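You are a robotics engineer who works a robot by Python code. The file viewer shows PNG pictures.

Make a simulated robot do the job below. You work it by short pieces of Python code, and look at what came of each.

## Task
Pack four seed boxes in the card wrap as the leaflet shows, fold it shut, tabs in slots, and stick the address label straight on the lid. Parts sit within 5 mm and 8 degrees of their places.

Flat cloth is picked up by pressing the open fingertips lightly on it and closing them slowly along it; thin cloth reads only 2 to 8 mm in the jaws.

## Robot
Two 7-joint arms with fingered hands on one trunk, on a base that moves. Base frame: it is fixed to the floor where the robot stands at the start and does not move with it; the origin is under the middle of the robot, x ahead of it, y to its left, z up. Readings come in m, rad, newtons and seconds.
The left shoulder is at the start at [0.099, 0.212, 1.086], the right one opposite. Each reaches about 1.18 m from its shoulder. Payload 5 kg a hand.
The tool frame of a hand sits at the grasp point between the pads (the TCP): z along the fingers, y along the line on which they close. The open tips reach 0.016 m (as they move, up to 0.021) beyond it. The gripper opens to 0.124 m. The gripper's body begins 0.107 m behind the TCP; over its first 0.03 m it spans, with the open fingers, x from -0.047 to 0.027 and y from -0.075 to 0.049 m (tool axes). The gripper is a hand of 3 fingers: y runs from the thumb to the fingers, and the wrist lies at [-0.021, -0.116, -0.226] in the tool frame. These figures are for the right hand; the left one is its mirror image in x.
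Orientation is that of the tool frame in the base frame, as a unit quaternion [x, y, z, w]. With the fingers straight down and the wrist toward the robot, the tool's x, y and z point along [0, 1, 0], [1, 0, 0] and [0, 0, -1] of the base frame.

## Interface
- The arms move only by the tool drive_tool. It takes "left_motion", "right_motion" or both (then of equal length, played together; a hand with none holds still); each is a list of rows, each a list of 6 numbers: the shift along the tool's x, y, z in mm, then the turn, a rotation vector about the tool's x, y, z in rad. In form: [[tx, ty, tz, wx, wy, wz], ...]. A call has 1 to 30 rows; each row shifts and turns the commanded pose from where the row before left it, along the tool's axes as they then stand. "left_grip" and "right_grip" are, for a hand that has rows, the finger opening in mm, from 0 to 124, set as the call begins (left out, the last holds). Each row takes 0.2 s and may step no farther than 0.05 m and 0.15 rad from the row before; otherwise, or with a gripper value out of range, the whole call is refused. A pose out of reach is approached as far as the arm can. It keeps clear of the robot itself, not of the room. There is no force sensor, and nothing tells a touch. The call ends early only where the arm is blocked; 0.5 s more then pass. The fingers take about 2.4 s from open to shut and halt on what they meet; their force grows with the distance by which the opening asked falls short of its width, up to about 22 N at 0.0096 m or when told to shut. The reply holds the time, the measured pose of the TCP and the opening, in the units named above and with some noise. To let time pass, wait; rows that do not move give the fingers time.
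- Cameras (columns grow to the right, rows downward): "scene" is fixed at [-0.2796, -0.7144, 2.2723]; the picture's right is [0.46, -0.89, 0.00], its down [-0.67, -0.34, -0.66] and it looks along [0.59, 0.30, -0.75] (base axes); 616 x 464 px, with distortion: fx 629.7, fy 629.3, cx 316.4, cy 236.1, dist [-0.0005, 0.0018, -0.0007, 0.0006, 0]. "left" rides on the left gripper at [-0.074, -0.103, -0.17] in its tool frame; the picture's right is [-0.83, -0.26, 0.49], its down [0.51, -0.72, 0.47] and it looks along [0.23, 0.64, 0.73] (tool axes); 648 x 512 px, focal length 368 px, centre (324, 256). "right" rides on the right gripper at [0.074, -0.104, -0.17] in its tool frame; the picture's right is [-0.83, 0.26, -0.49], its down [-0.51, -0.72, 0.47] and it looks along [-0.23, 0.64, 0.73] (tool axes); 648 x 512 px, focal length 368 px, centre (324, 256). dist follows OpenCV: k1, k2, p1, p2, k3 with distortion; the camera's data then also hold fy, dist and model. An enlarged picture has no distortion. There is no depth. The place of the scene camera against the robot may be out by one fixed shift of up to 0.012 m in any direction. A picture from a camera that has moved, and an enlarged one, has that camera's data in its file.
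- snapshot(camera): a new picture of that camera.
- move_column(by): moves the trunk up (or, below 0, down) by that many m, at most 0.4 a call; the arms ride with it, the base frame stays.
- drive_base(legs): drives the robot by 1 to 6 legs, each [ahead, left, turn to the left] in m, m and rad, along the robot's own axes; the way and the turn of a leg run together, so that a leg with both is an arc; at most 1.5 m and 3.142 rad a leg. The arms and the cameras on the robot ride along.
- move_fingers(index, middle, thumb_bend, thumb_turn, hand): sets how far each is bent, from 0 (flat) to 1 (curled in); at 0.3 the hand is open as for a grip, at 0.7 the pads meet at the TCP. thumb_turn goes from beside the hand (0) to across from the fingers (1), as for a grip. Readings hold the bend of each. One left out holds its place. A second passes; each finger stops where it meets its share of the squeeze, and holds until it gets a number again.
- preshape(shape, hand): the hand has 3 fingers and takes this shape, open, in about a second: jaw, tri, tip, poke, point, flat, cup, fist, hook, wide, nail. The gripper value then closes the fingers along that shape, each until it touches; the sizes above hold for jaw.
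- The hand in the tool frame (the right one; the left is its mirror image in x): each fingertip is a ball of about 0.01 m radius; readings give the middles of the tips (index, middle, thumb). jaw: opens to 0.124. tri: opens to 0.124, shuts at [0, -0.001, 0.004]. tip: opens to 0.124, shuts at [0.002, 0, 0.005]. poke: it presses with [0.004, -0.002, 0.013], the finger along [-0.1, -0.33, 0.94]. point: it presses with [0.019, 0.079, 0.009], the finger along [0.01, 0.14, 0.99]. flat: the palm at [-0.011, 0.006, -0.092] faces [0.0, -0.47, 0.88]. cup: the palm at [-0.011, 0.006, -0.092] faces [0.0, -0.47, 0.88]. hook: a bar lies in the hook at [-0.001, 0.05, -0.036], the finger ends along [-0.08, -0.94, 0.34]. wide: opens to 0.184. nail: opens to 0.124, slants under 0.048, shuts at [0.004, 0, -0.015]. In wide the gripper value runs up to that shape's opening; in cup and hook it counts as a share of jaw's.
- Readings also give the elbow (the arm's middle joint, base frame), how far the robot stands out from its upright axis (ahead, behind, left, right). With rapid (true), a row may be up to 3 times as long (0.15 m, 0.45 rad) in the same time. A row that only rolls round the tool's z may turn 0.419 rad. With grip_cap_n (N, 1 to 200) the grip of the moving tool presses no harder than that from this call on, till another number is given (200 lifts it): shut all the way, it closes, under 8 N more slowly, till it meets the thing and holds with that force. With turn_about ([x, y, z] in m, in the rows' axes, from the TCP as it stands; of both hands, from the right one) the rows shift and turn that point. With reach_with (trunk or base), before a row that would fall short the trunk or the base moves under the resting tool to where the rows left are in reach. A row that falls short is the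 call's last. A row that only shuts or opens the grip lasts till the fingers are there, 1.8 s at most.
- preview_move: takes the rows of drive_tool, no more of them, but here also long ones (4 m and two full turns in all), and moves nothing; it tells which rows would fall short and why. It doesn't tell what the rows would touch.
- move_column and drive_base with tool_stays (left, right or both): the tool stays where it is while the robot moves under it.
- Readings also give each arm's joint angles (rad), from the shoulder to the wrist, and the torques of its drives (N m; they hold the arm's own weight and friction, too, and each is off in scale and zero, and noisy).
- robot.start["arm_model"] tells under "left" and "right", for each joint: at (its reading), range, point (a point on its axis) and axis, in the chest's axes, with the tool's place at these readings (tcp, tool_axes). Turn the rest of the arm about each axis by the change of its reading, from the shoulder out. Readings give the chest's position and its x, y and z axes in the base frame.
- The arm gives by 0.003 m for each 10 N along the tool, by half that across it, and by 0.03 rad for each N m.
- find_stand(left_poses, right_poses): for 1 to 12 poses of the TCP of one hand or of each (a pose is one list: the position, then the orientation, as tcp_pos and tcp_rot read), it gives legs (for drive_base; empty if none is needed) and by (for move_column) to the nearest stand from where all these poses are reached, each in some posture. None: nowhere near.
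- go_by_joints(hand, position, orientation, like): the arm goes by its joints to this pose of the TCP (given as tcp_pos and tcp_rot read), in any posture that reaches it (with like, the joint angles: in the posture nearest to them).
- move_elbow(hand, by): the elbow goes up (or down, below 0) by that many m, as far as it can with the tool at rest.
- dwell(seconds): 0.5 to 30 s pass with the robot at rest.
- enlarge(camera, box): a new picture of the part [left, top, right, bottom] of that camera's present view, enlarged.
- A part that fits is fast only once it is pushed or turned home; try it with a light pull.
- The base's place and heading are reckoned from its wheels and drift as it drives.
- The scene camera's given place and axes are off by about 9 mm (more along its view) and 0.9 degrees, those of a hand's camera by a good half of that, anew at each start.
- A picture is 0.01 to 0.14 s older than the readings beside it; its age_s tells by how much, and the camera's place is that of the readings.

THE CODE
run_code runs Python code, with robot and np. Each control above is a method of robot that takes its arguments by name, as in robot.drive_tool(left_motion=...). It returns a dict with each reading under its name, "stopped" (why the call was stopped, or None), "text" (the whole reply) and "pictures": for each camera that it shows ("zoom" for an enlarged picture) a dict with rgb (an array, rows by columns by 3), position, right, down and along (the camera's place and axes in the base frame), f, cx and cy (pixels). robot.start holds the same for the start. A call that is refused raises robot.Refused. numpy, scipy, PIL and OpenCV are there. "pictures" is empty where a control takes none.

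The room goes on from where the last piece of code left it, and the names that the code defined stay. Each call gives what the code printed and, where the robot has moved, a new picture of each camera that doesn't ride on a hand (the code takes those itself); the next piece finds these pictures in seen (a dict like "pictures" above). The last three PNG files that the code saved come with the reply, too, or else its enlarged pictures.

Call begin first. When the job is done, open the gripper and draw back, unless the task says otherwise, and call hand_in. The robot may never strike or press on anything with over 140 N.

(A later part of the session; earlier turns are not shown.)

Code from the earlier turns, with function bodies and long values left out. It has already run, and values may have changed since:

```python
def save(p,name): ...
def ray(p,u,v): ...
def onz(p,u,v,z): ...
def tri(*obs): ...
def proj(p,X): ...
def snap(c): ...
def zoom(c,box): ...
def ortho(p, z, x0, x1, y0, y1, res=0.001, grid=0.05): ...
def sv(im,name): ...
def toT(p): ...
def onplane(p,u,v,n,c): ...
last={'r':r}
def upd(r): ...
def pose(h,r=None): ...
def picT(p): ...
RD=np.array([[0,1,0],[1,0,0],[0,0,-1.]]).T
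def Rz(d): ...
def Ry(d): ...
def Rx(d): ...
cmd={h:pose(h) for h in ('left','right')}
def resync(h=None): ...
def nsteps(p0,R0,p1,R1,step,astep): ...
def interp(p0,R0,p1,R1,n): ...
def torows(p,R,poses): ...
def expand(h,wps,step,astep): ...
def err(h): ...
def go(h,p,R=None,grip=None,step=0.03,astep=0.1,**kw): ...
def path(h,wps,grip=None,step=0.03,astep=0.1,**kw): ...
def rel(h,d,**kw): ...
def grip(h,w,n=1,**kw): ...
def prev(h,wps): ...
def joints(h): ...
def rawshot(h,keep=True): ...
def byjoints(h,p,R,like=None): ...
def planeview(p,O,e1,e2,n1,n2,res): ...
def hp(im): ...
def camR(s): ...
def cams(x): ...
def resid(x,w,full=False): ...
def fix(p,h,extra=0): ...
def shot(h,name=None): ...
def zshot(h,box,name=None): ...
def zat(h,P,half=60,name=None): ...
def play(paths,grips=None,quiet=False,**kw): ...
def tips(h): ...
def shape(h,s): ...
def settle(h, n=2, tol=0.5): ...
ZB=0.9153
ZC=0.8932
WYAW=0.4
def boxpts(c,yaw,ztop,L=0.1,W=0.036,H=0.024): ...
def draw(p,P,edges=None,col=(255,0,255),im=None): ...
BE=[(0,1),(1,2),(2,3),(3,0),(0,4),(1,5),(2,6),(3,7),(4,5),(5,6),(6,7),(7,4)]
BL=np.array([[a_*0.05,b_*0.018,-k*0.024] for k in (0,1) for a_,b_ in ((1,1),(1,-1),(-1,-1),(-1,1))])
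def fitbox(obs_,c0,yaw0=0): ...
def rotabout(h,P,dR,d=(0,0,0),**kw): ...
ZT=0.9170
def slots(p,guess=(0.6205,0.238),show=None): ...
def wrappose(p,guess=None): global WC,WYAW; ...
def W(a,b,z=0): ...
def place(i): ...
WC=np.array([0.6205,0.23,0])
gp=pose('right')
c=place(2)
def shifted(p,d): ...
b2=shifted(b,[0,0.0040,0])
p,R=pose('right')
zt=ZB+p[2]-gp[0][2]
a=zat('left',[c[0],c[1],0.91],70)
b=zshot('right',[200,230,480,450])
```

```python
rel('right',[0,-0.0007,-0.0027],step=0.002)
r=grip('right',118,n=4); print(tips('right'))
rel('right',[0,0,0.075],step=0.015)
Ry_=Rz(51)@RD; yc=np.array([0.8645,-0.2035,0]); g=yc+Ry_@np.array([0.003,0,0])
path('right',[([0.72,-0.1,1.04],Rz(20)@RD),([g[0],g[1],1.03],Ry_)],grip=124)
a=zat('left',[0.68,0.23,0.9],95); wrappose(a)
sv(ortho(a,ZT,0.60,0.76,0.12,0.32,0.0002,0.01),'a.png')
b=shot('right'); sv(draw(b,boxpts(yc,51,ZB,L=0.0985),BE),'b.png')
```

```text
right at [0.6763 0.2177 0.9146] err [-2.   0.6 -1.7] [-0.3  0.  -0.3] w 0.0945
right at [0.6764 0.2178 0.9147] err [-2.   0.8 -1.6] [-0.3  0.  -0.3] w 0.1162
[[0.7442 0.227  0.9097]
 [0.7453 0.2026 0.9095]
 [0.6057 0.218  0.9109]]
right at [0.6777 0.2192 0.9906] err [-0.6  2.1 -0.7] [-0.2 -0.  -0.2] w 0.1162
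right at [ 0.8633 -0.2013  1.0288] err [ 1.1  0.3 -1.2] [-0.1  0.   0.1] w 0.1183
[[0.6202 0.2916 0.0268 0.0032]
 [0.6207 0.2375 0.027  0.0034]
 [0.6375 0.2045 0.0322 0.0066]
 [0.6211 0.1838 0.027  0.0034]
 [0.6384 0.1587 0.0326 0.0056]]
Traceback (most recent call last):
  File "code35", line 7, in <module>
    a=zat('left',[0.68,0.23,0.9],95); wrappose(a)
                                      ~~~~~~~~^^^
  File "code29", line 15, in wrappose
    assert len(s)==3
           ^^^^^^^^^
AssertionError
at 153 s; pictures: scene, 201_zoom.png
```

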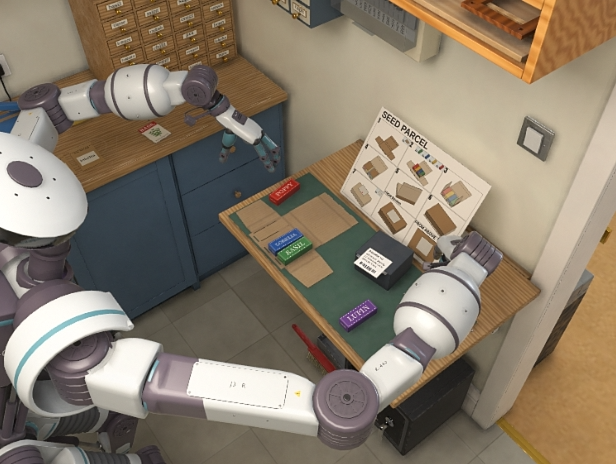

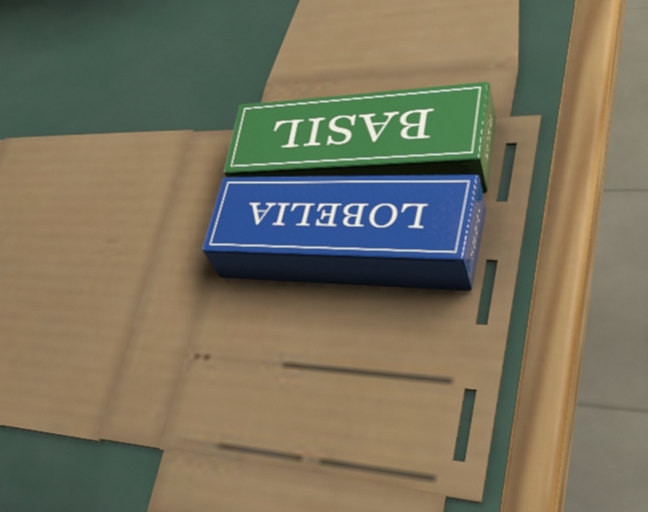

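```python
def wrappose(p,guess=None):
    global WC,WYAW
    s=slots(p,guess or (WC[0],WC[1])); s=s[(s[:,2]<0.030)&(s[:,3]<0.0052)]
    assert len(s)==3, s
    WC=np.r_[s[:,:2].mean(0),0]; d=s[0,:2]-s[2,:2]; WYAW=np.degrees(np.arctan2(-d[0],d[1])); print('wrap',WC,WYAW)
wrappose(a)
sv(ortho(a,ZT,0.60,0.76,0.12,0.32,0.0002,0.01),'a.png')
go('right',[g[0],g[1],0.95],Ry_)
b=shot('right'); sv(draw(b,boxpts(yc,51,ZB,L=0.0985),BE),'b.png')
go('right',[g[0],g[1],0.9145],Ry_,step=0.01)
upd(robot.dwell(seconds=0.5)); print(pose('right')[0],tips('right'))
b=shot('right'); sv(draw(b,boxpts(yc,51,ZB,L=0.0985),BE),'c.png')
```

```text
wrap [0.6207 0.2376 0.    ] 0.45821559321445265
right at [ 0.8643 -0.2035  0.947 ] err [ 2.1 -1.8 -3. ] [-0.2 -0.1  0.1] w 0.1183
right at [ 0.8635 -0.201   0.9127] err [ 1.3  0.7 -1.8] [-0.1  0.   0.1] w 0.1183
[ 0.8634 -0.2009  0.9125] [[ 0.9014 -0.1402  0.9086]
 [ 0.9203 -0.1559  0.9074]
 [ 0.8181 -0.2574  0.9104]]
at 156 s; pictures: scene, a.png, b.png, c.png
```

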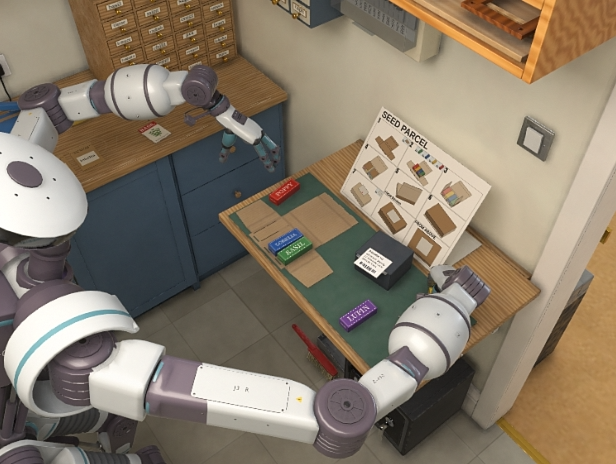

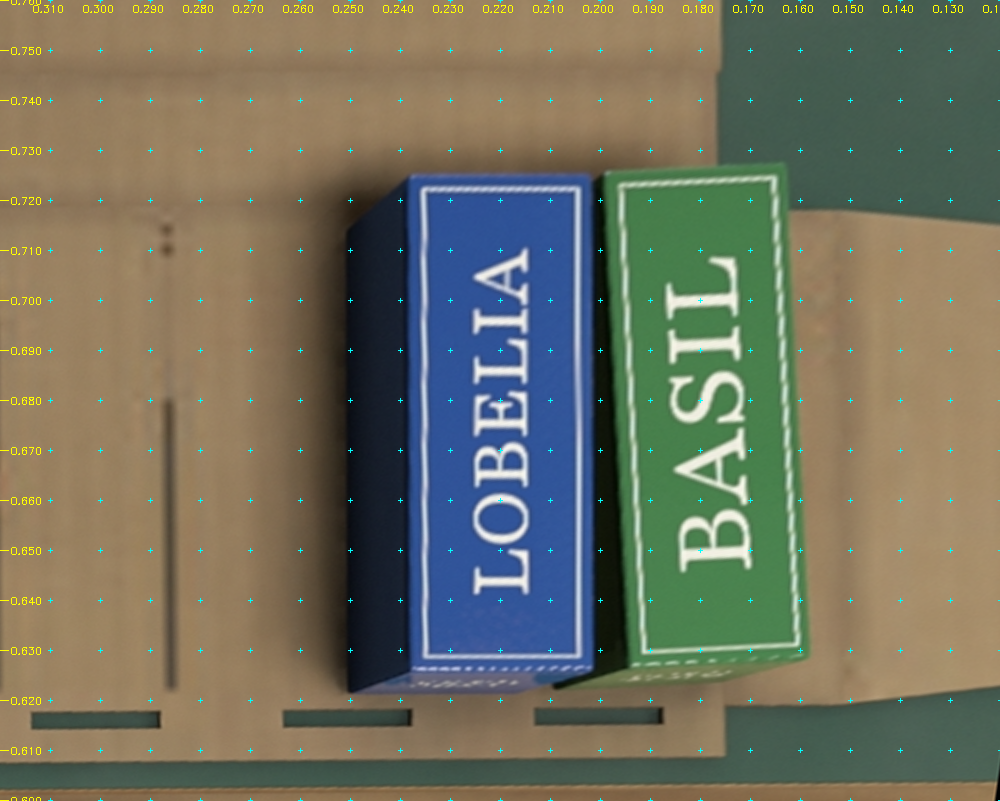

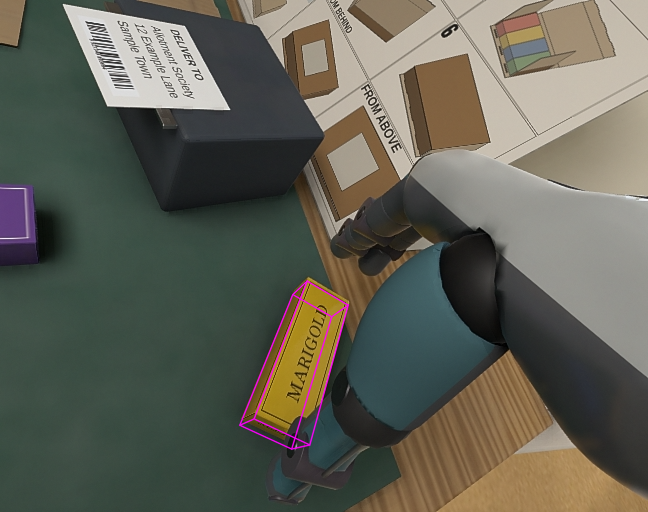

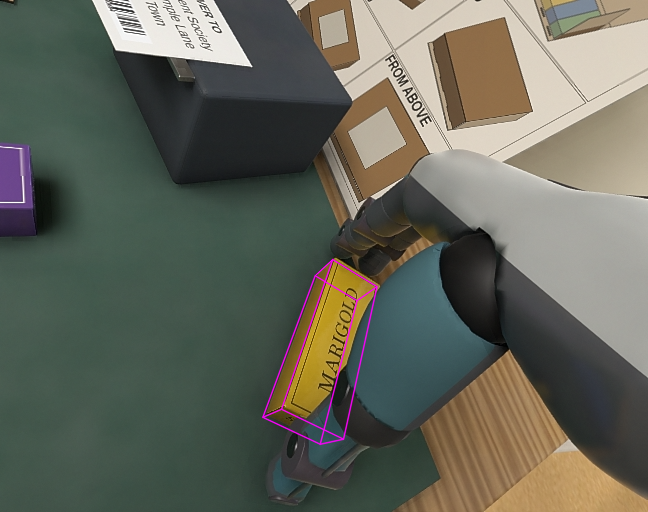

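```python
r=grip('right',0,grip_cap_n=8); r=upd(robot.dwell(seconds=0.6)); print(r['right_gripper_width'],r['right_fingertips']); gp=pose('right')
rel('right',[0,0,0.03],step=0.01)
b=shot('right','a.png')
assert 0.09<last['r']['right_gripper_width']<0.105
c=place(1); Rp=Rz(WYAW)@RD; g=c+Rp@np.array([0.003,0,0])
path('right',[([0.84,-0.21,1.02],None),([0.67,-0.05,1.02],Rz(10)@RD),([g[0],g[1],0.99],Rp),([g[0],g[1],0.948],Rp)],step=0.025)
def look(c,half=75):
    global a,b,zt
    upd(robot.dwell(seconds=0.5)); p,R=pose('right'); 
    zt=ZB+p[2]-gp[0][2]; print(p,c,zt)
    a=zat('left',[c[0],c[1],zt-0.01],half); sv(draw(a,boxpts(c,WYAW,zt,L=0.0985),BE),'b.png')
    sv(ortho(a,zt,0.61,0.75,c[1]-0.06,c[1]+0.06,0.0002,0.01),'c.png')
look(c)
```

```text
right at [ 0.8633 -0.201   0.9127] err [ 1.1  0.7 -1.8] [-0.1  0.   0.1] w 0.0965
0.0979 [[0.0088, 0.0597, 0.0048], [-0.0156, 0.0618, 0.0054], [0.0, -0.0547, 0.0044]]
right at [ 0.8633 -0.2032  0.9408] err [ 1.2 -1.6 -3.7] [-0.1  0.   0.1] w 0.0984
right at [0.6772 0.2593 0.9464] err [ 0.7 -0.8 -1.6] [ 0.   0.  -0.1] w 0.0984
[0.677  0.2592 0.9462] [0.6765 0.2571 0.    ] 0.9487
at 166 s; pictures: scene, a.png, b.png, c.png
```

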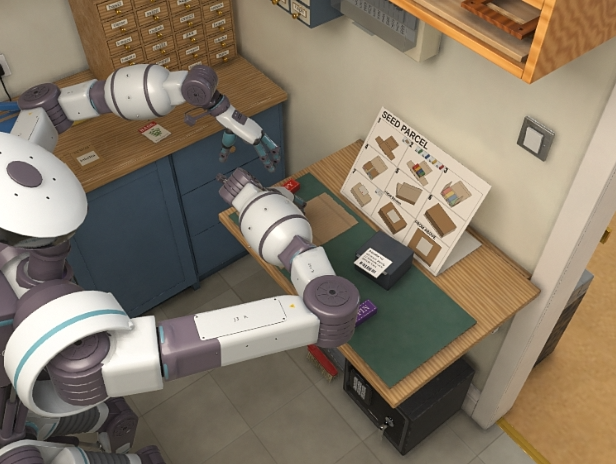

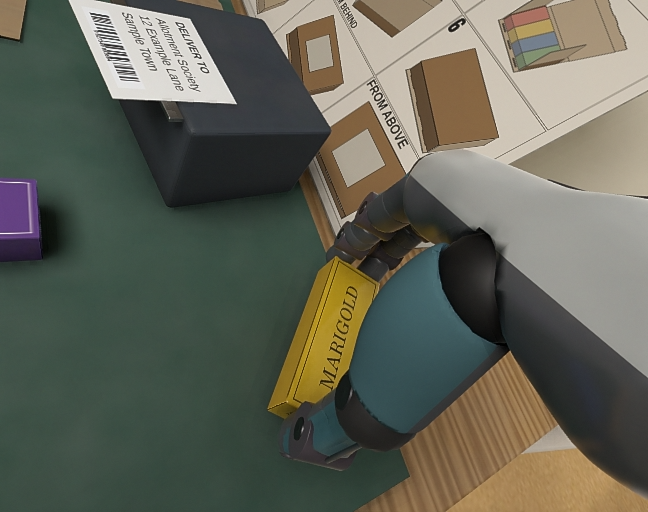

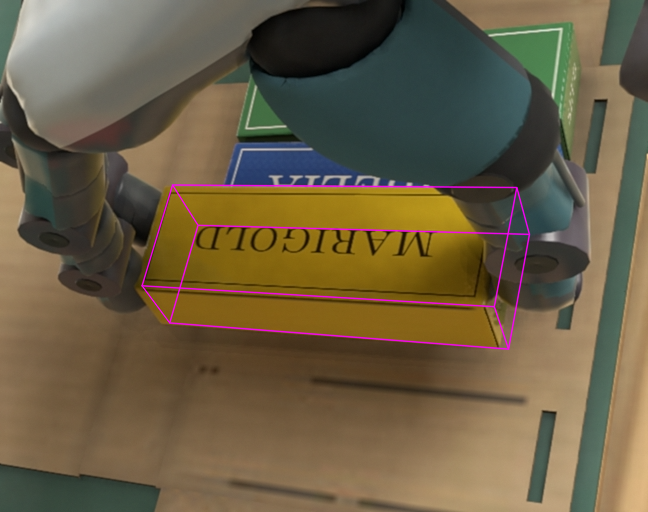

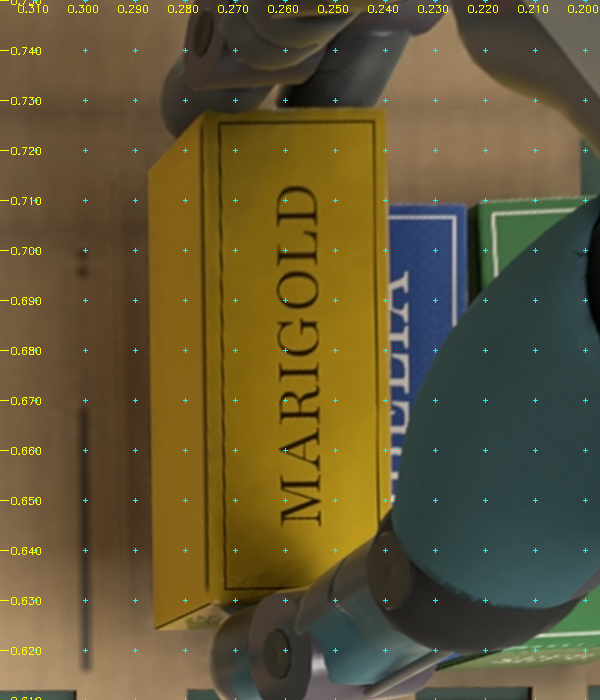

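```python
rel('right',[-0.0015,0.0005,-0.002])
rel('right',[0,0,-0.027],step=0.005)
look(c)
```

```text
right at [0.6764 0.2596 0.946 ] err [ 1.4 -0.9  0. ] [ 0.   0.  -0.1] w 0.0972
right at [0.6745 0.2618 0.9158] err [-0.4  1.2 -3.2] [ 0.   0.  -0.1] w 0.0953
[0.6746 0.262  0.9163] [0.6765 0.2571 0.    ] 0.9188
at 168 s; pictures: scene, b.png, c.png
```

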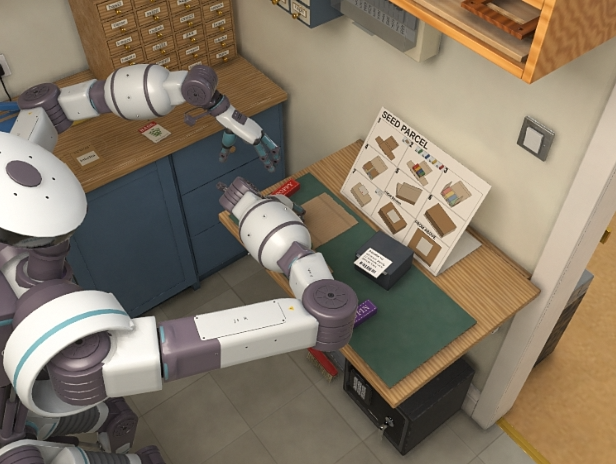

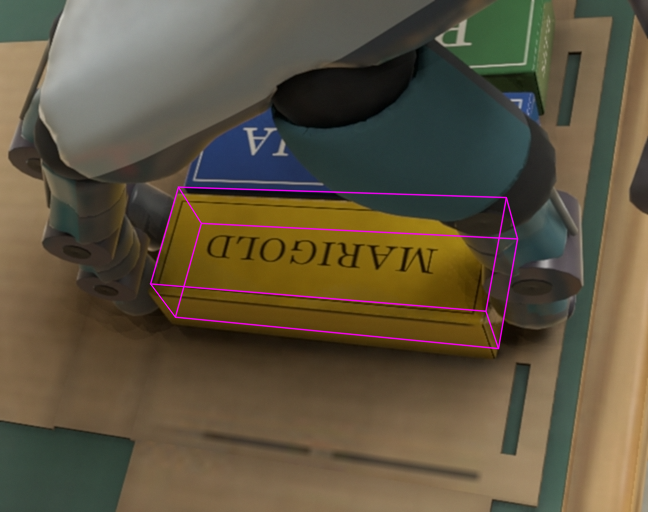

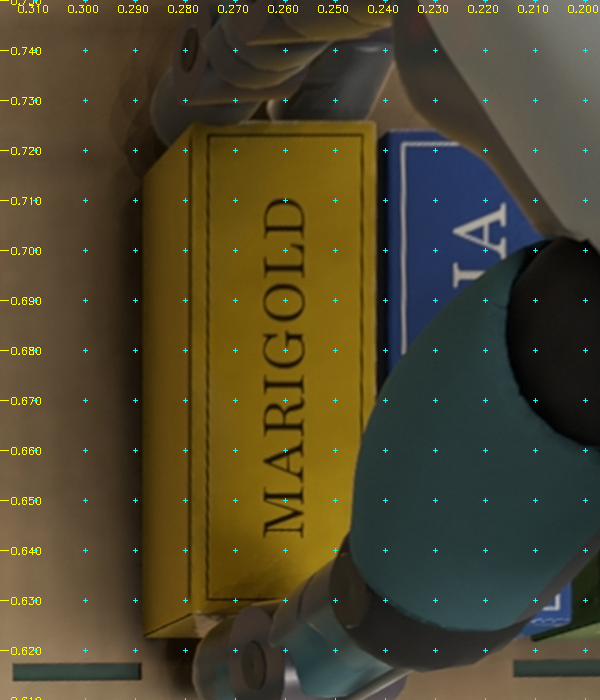

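```python
rel('right',[0,-0.0025,0.0005])
look(c)
```

```text
right at [0.6744 0.2603 0.9172] err [-0.6  2.2 -2.3] [ 0.   0.  -0.1] w 0.0974
[0.6744 0.2603 0.9172] [0.6765 0.2571 0.    ] 0.9197000000000001
at 170 s; pictures: scene, b.png, c.png
```

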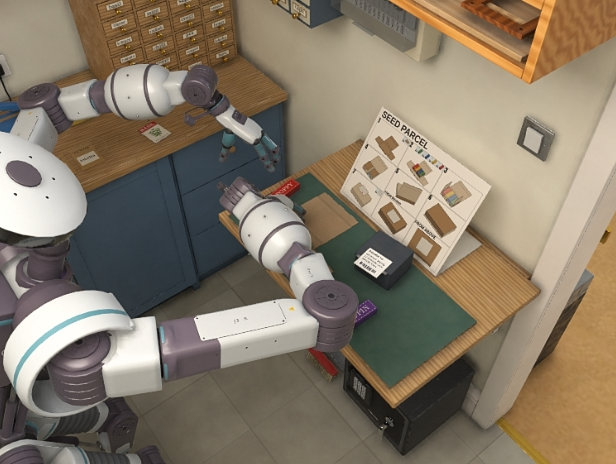

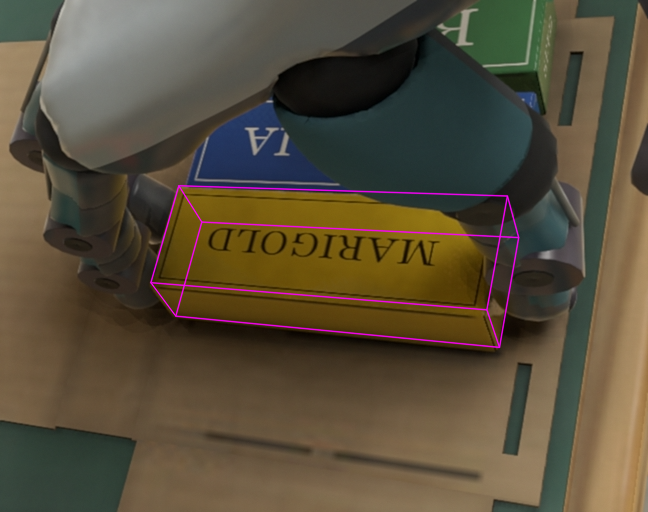

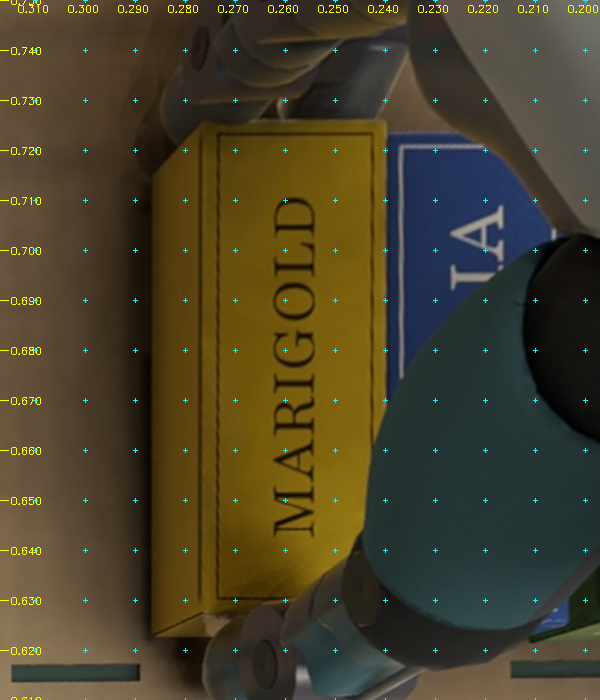

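```python
rel('right',[0,-0.0005,-0.0026],step=0.002)
r=grip('right',120,n=4); print(tips('right'))
rel('right',[0,0,0.04],step=0.015)
Rq=Rz(2.0)@RD; g=np.array([0.6773,0.179,0])+Rq@np.array([0.001,0,0])
go('right',[g[0],g[1],0.955],Rq)
go('right',[g[0],g[1],0.9175],Rq,step=0.008)
upd(robot.dwell(seconds=0.5))
a=zat('left',[0.68,0.23,0.9],95,'a.png'); wrappose(a)
shot('right','b.png'); print(tips('right'))
```

```text
right at [0.6765 0.2583 0.9156] err [ 1.6  0.7 -1.3] [ 0.   0.  -0.1] w 0.0974
right at [0.6766 0.2582 0.9156] err [ 1.6  0.6 -1.3] [ 0.   0.  -0.1] w 0.1183
[[0.7414 0.2664 0.9092]
 [0.7462 0.2431 0.9125]
 [0.6054 0.2575 0.9126]]
right at [0.6739 0.2578 0.9556] err [-1.1  0.2 -1.3] [ 0.1  0.1 -0.1] w 0.1183
right at [0.6798 0.1796 0.9534] err [ 2.6 -0.4 -1.6] [-0.1 -0.1  0.3] w 0.1183
right at [0.6797 0.1807 0.9154] err [ 2.5  0.7 -2.1] [-0.1  0.1  0.3] w 0.1183
Traceback (most recent call last):
  File "code40", line 9, in <module>
    a=zat('left',[0.68,0.23,0.9],95,'a.png'); wrappose(a)
                                              ~~~~~~~~^^^
  File "code36", line 5, in wrappose
    assert len(s)==3, s
           ^^^^^^^^^
AssertionError: [[0.6203 0.2916 0.0272 0.0034]
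 [0.6207 0.2376 0.0272 0.0036]]
at 177 s; pictures: scene, a.png
```

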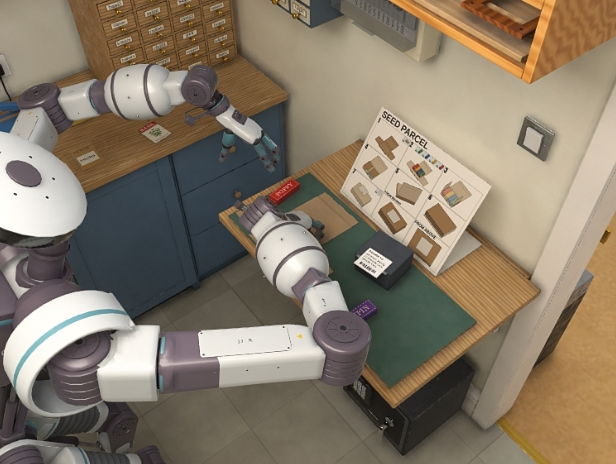

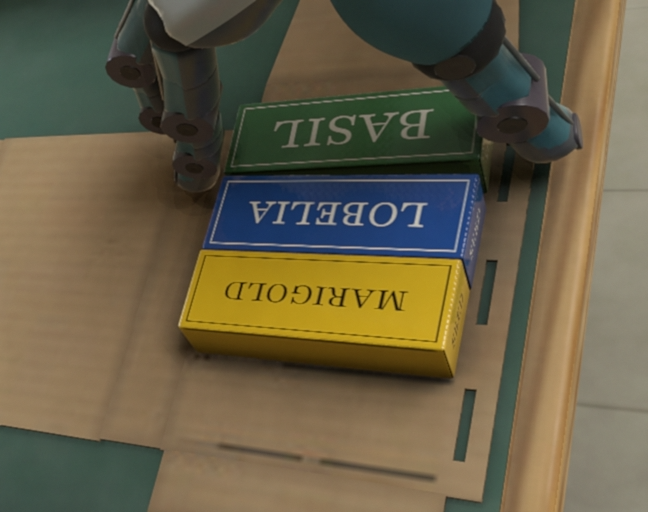

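```python
rel('right',[-0.002,-0.001,0.001])
r=grip('right',0,grip_cap_n=6); r=upd(robot.dwell(seconds=0.5)); print(r['right_gripper_width'],r['right_fingertips']); gp=pose('right')
rel('right',[0,0,0.003])
c=place(3)
go('right',cmd['right'][0]+[0,0.0015,0],Rz(0.2)@RD)
upd(robot.dwell(seconds=0.5)); p,R=pose('right'); zt=ZT+p[2]-gp[0][2]; print(p,c,zt)
a=zat('left',[c[0],c[1],zt-0.01],70); sv(draw(a,boxpts(c,WYAW,zt,L=0.0985),BE),'b.png')
sv(ortho(a,zt,0.61,0.75,c[1]-0.04,c[1]+0.12,0.0002,0.01),'c.png')
```

```text
right at [0.6767 0.1779 0.9155] err [ 1.5 -1.1 -3. ] [-0.1  0.1  0.1] w 0.1183
right at [0.6767 0.1783 0.9153] err [ 1.4 -0.7 -3.2] [-0.1  0.1  0.3] w 0.1084
0.1064 [[0.0083, 0.0661, 0.0056], [-0.0157, 0.0528, 0.0048], [0.0019, -0.0643, 0.0048]]
right at [0.6769 0.1805 0.9191] err [ 1.6  1.5 -2.4] [-0.1  0.1  0.1] w 0.1071
right at [0.6757 0.1829 0.9199] err [ 0.4  2.4 -1.6] [ 0.1 -0.1 -0.1] w 0.1071
[0.6757 0.1827 0.9198] [0.6771 0.1811 0.    ] 0.9213
at 181 s; pictures: scene, b.png, c.png
```

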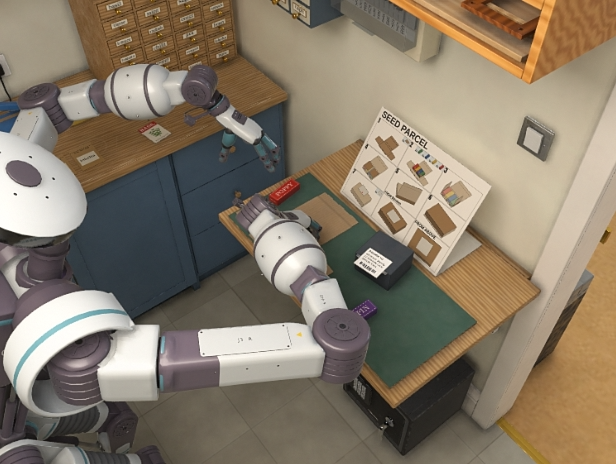

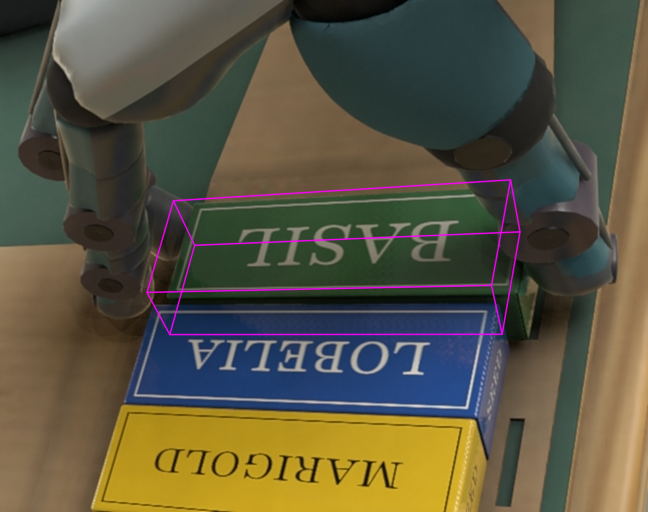

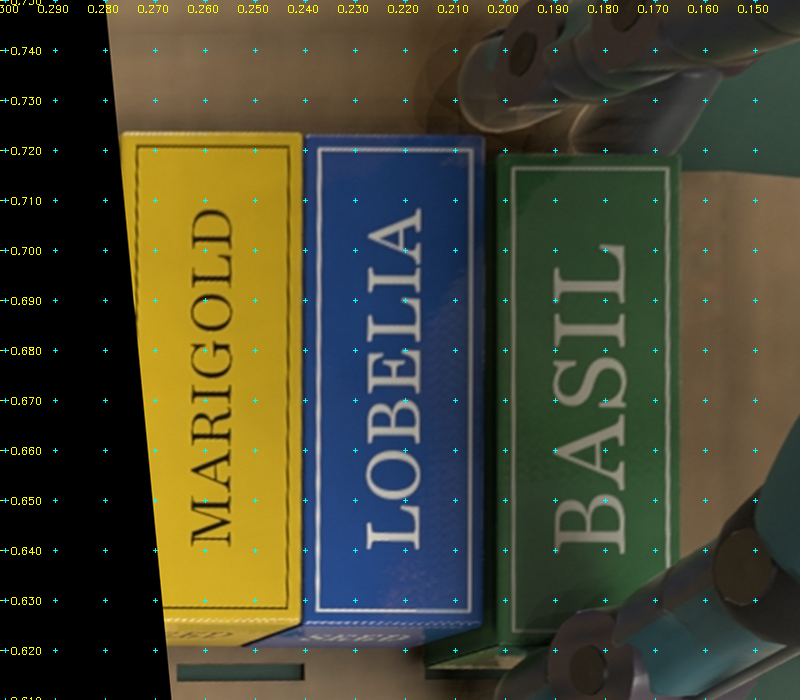

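```python
print(last['r']['right_fingertips'])
rel('right',[0.005,0,0.0],step=0.002)
upd(robot.dwell(seconds=0.5)); p,R=pose('right'); print(p,last['r']['right_fingertips'])
a=zat('left',[0.68,0.22,0.9],85,'a.png')
sv(ortho(a,ZT,0.60,0.76,0.12,0.32,0.0002,0.01),'b.png')
zshot('right',[200,230,480,450],'c.png')
```

```text
[[0.0079, 0.0634, 0.0059], [-0.0158, 0.0532, 0.0051], [0.0007, -0.0635, 0.0041]]
right at [0.6805 0.1806 0.9205] err [ 0.2  0.1 -1. ] [ 0.1 -0.1 -0.1] w 0.1073
[0.6804 0.1806 0.9204] [[0.0079, 0.0634, 0.0059], [-0.0158, 0.0532, 0.0051], [-0.0007, -0.0641, 0.0049]]
at 182 s; pictures: scene, a.png, b.png, c.png
```

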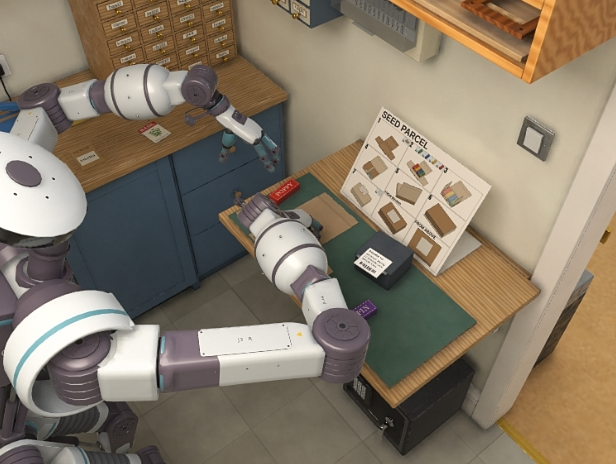

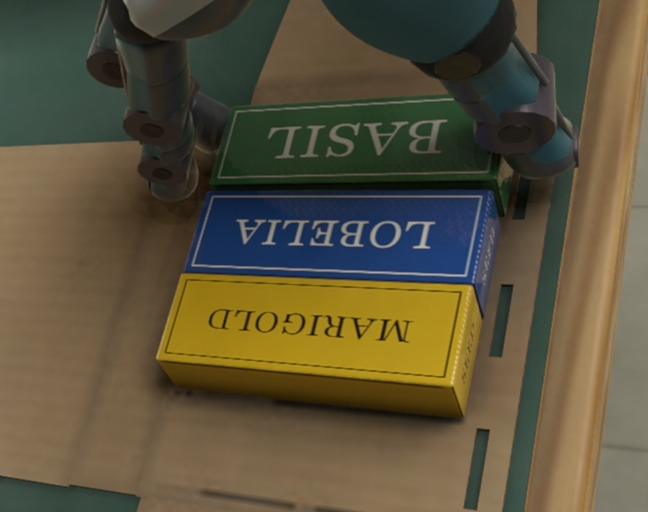

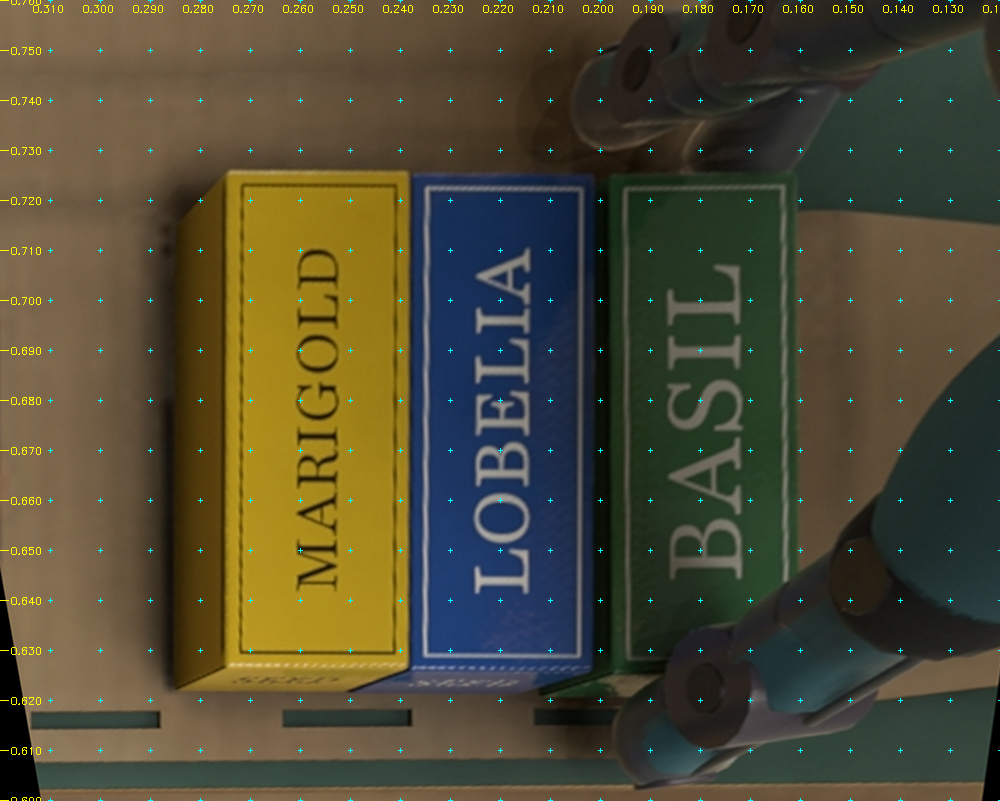

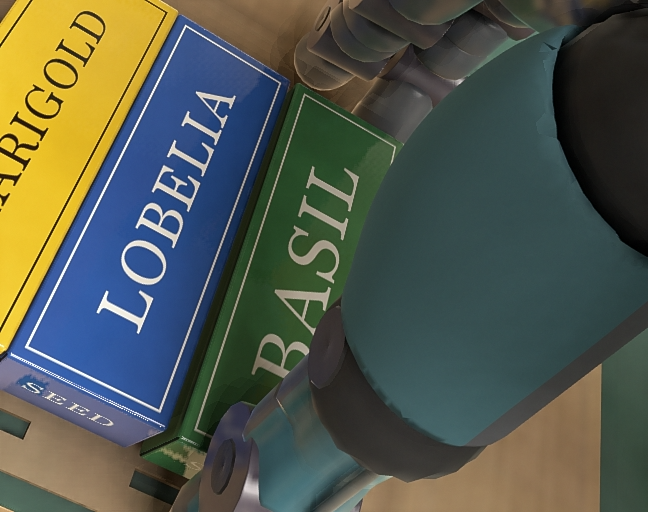

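```python
rel('right',[0.002,0.0005,-0.0035],step=0.002)
upd(robot.dwell(seconds=0.5)); print(pose('right')[0])
a=zat('left',[0.68,0.22,0.9],85)
sv(ortho(a,ZT,0.60,0.76,0.12,0.32,0.0002,0.01),'a.png')
```

```text
right at [0.6821 0.1819 0.9167] err [-0.2  0.9 -1.3] [ 0.1 -0.1  0. ] w 0.1091
[0.682  0.1821 0.9164]
at 184 s; pictures: scene, a.png
```

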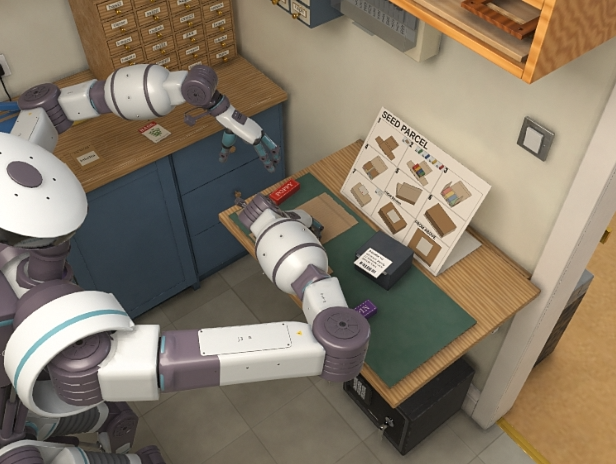

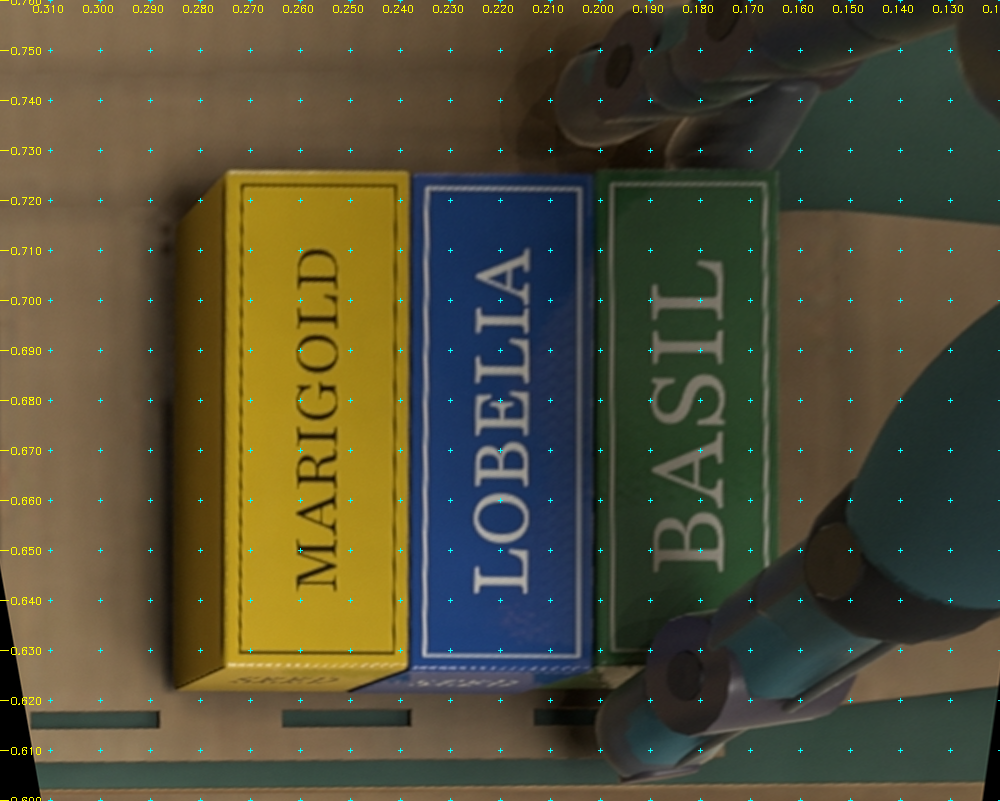

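```python
r=grip('right',122,n=4)
rel('right',[0,0,0.05],step=0.015)
go('right',[0.68,0.06,1.06],Rz(50)@RD); joints('right')
rc=np.array([0.793,0.3865,0]); Rr=Rz(10.7)@RD; g=rc+Rr@np.array([-0.003,0,0])
go('left',[g[0],g[1],1.0],Rr,grip=124); joints('left')
go('left',[g[0],g[1],0.95],Rr)
b=shot('left'); sv(draw(b,boxpts(rc,10.7,ZB,L=0.0985),BE),'a.png')
go('left',[g[0],g[1],0.9145],Rr,step=0.01)
upd(robot.dwell(seconds=0.5)); print(pose('left')[0],tips('left'))
b=shot('left'); sv(draw(b,boxpts(rc,10.7,ZB,L=0.0985),BE),'b.png')
a=zat('right',[0.70,0.26,0.9],110,'c.png'); wrappose(a)
```

```text
right at [0.6821 0.1821 0.9162] err [-0.2  1.1 -1.8] [ 0.1 -0.1 -0.1] w 0.1176
right at [0.6823 0.1818 0.9668] err [ 0.1  0.8 -1.2] [ 0.1 -0.1 -0.1] w 0.1176
right at [0.6811 0.0612 1.0578] err [ 1.1  1.2 -2.2] [ 0.2 -0.4  0. ] w 0.1176
right [2.002, 0.93, -1.525, 1.951, 1.457, -0.97, 0.202] elbow [ 0.3646 -0.4045  1.2663]
left at [0.7931 0.3844 1.0008] err [-0.5  0.9  0.8] [ 0.  -0.2 -0. ] w 0.1239
left [1.723, 0.806, -1.265, 1.765, 0.824, -1.396, 1.1] elbow [0.3755 0.7027 1.1749]
left at [0.7918 0.3852 0.9513] err [-1.7  1.6  1.3] [ 0.2 -0.2 -0. ] w 0.1239
left at [0.7921 0.3846 0.9153] err [-1.5  1.1  0.8] [ 0.3 -0.3  0. ] w 0.1239
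[0.7919 0.3844 0.9152] [[0.8634 0.3886 0.9115]
 [0.8591 0.4135 0.9102]
 [0.721  0.3716 0.9127]]
wrap [0.6214 0.2357 0.    ] 0.47357642870542327
at 195 s; pictures: scene, a.png, b.png, c.png
```

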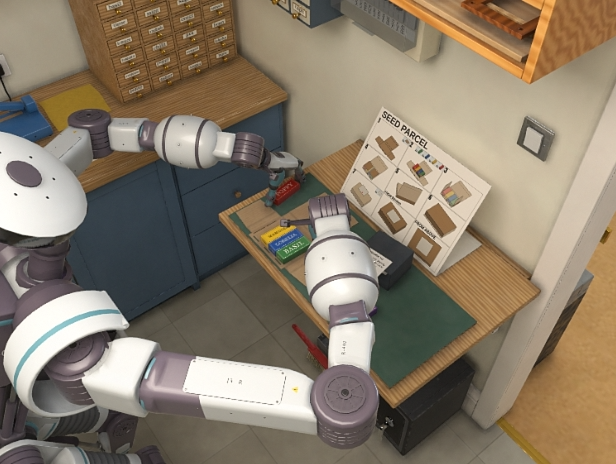

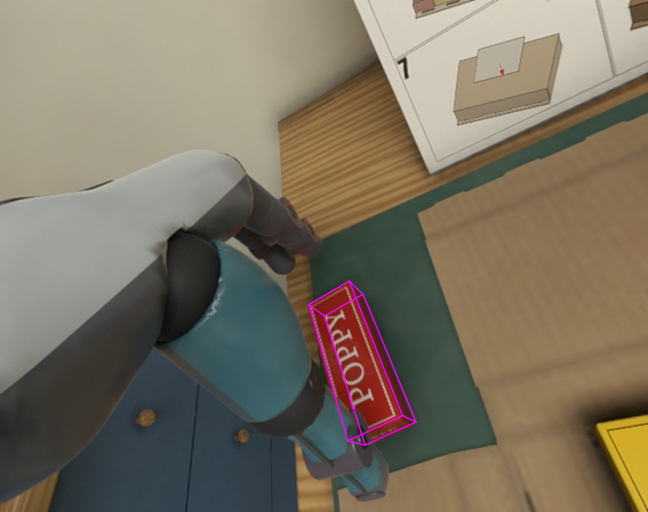

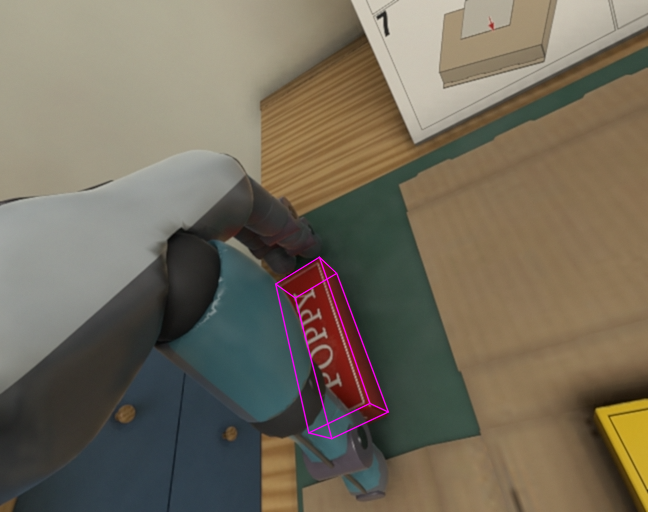

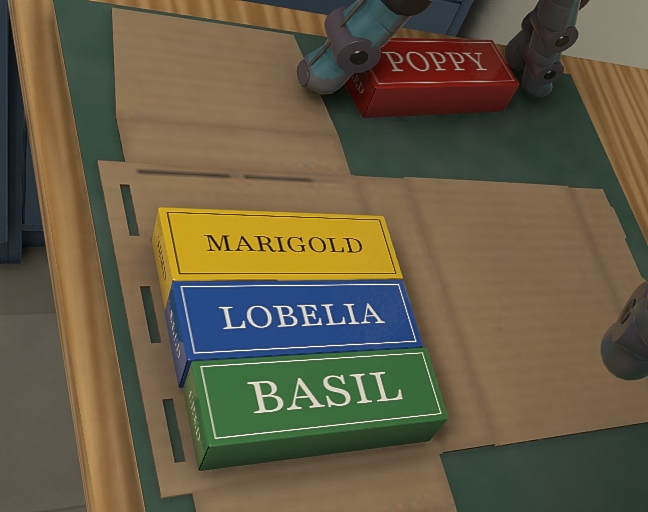

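```python
r=grip('left',0,grip_cap_n=8); r=upd(robot.dwell(seconds=0.6)); print(r['left_gripper_width'],r['left_fingertips']); gp=pose('left')
rel('left',[0,0,0.033],step=0.01)
assert 0.09<last['r']['left_gripper_width']<0.105
c=place(0); Rp=Rz(WYAW)@RD; g=c+Rp@np.array([-0.003,0,0])+[0,0.002,0]
path('left',[([g[0],g[1],0.95],Rp),([g[0],g[1],0.944],Rp)],step=0.02)
def look2(c,half=75):
    global a,b,zt
    upd(robot.dwell(seconds=0.5)); p,R=pose('left'); 
    zt=ZB+p[2]-gp[0][2]; print(p,c,zt)
    a=zat('right',[c[0],c[1],zt-0.01],half); sv(draw(a,boxpts(c,WYAW,zt,L=0.0985),BE),'b.png')
    sv(ortho(a,zt,0.61,0.75,c[1]-0.08,c[1]+0.04,0.0002,0.01),'c.png')
    b=zshot('left',[230,240,520,470]); sv(draw(b,boxpts(c,WYAW,zt,L=0.0985),BE),'a.png')
look2(c)
```

```text
left at [0.7918 0.3845 0.9152] err [-1.7  1.   0.7] [ 0.3 -0.3  0. ] w 0.0956
0.096 [[-0.0086, 0.0559, 0.0055], [0.0147, 0.0575, 0.0058], [0.0003, -0.0591, 0.004]]
left at [0.7943 0.3828 0.947 ] err [ 0.8 -0.8 -0.5] [ 0.2 -0.2  0. ] w 0.0957
left at [0.6776 0.2924 0.9421] err [ 0.7  0.2 -1.9] [ 0.1 -0.1  0.2] w 0.0957
[0.6774 0.2921 0.9424] [0.677  0.2932 0.    ] 0.9424999999999999
at 201 s; pictures: scene, b.png, c.png, a.png
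```

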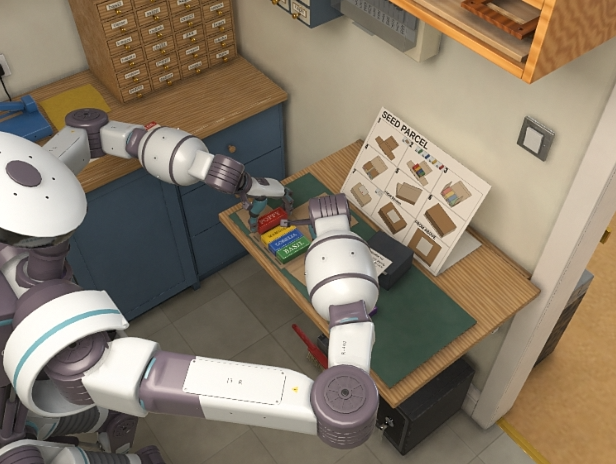

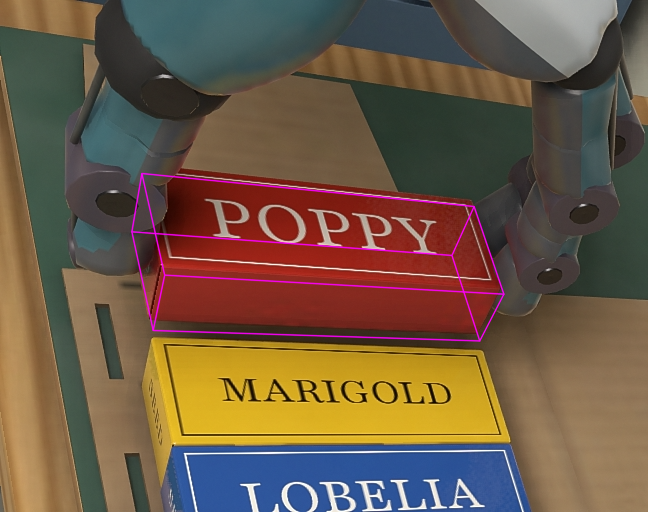

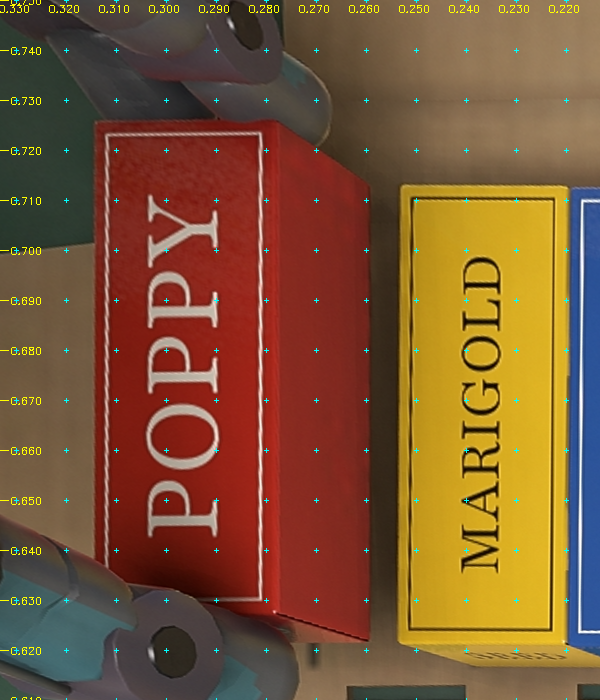

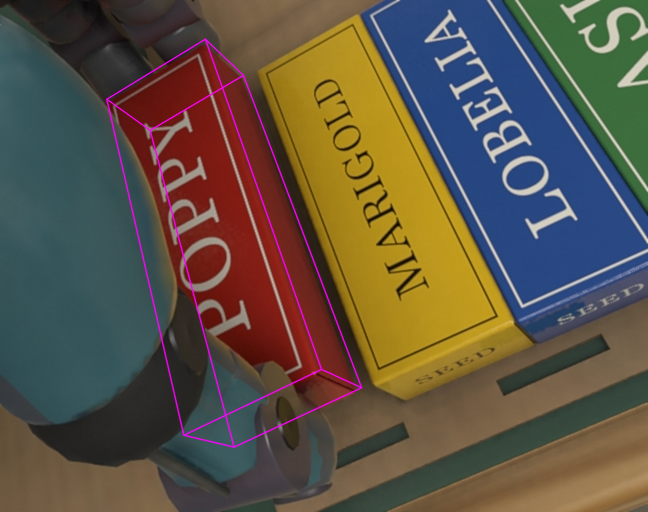

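```python
rel('left',[0,-0.0012,-0.024],step=0.005)
look2(c)
```

```text
left at [0.6768 0.291  0.9195] err [-0.2 -0.  -0.5] [-0.1  0.1  0.3] w 0.0957
[0.6768 0.291  0.9195] [0.677  0.2932 0.    ] 0.9196
at 203 s; pictures: scene, b.png, c.png, a.png
```

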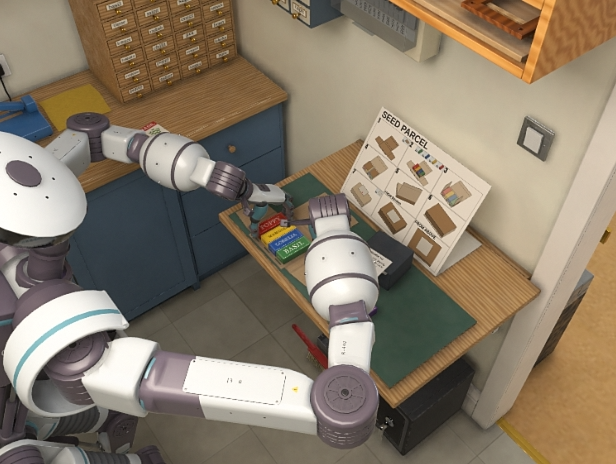

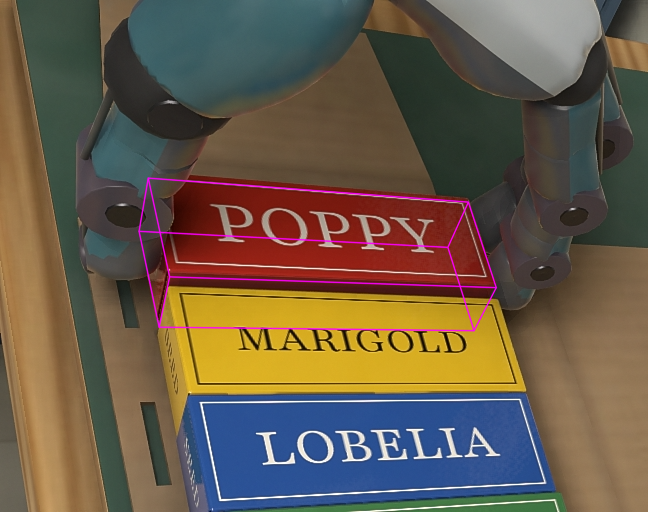

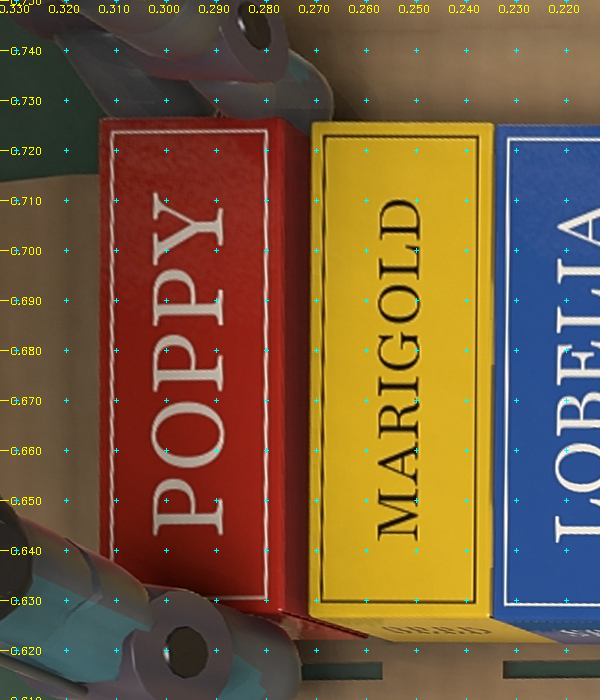

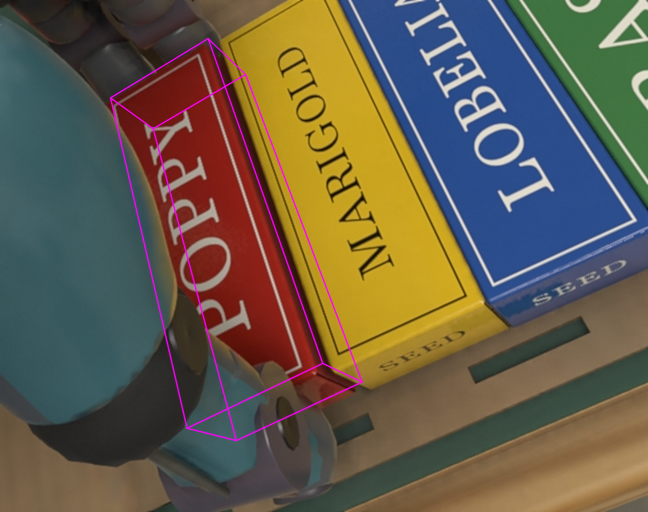

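```python
rel('left',[0,-0.0025,-0.0005]); rel('left',[0,0,-0.0022],step=0.002)
upd(robot.dwell(seconds=0.5)); print(pose('left')[0])
r=grip('left',120,n=4)
rel('left',[0,0,0.05],step=0.015)
go('left',[0.68,0.40,1.08],Rz(-50)@RD)
upd(robot.dwell(seconds=0.5))
a=zat('left',[0.68,0.24,0.9],105); wrappose(a)
im=ortho(a,ZT,0.60,0.76,0.13,0.33,0.0002,0.01); sv(im,'a.png')
b=zat('right',[0.68,0.24,0.9],105); wrappose(b)
im=ortho(b,ZT,0.60,0.76,0.13,0.33,0.0002,0.01); sv(im,'b.png')
```

```text
left at [0.6772 0.2887 0.9182] err [ 0.2  0.2 -1.3] [-0.1  0.1  0.3] w 0.0957
left at [0.6764 0.2877 0.9166] err [-0.6 -0.8 -0.7] [-0.2 -0.   0.3] w 0.0957
[0.6763 0.2877 0.9166]
left at [0.6763 0.2877 0.9165] err [-0.7 -0.8 -0.8] [-0.1  0.1  0.3] w 0.117
left at [0.6778 0.2884 0.9653] err [ 0.8 -0.1 -2. ] [0.  0.  0.3] w 0.117
left at [0.6805 0.3999 1.078 ] err [ 0.5 -0.1 -2. ] [ 0.  -0.3 -0.1] w 0.117
wrap [0.6209 0.2364 0.    ] 0.4037966284450822
wrap [0.6214 0.2357 0.    ] 0.46839061068006344
at 210 s; pictures: scene, a.png, b.png
```

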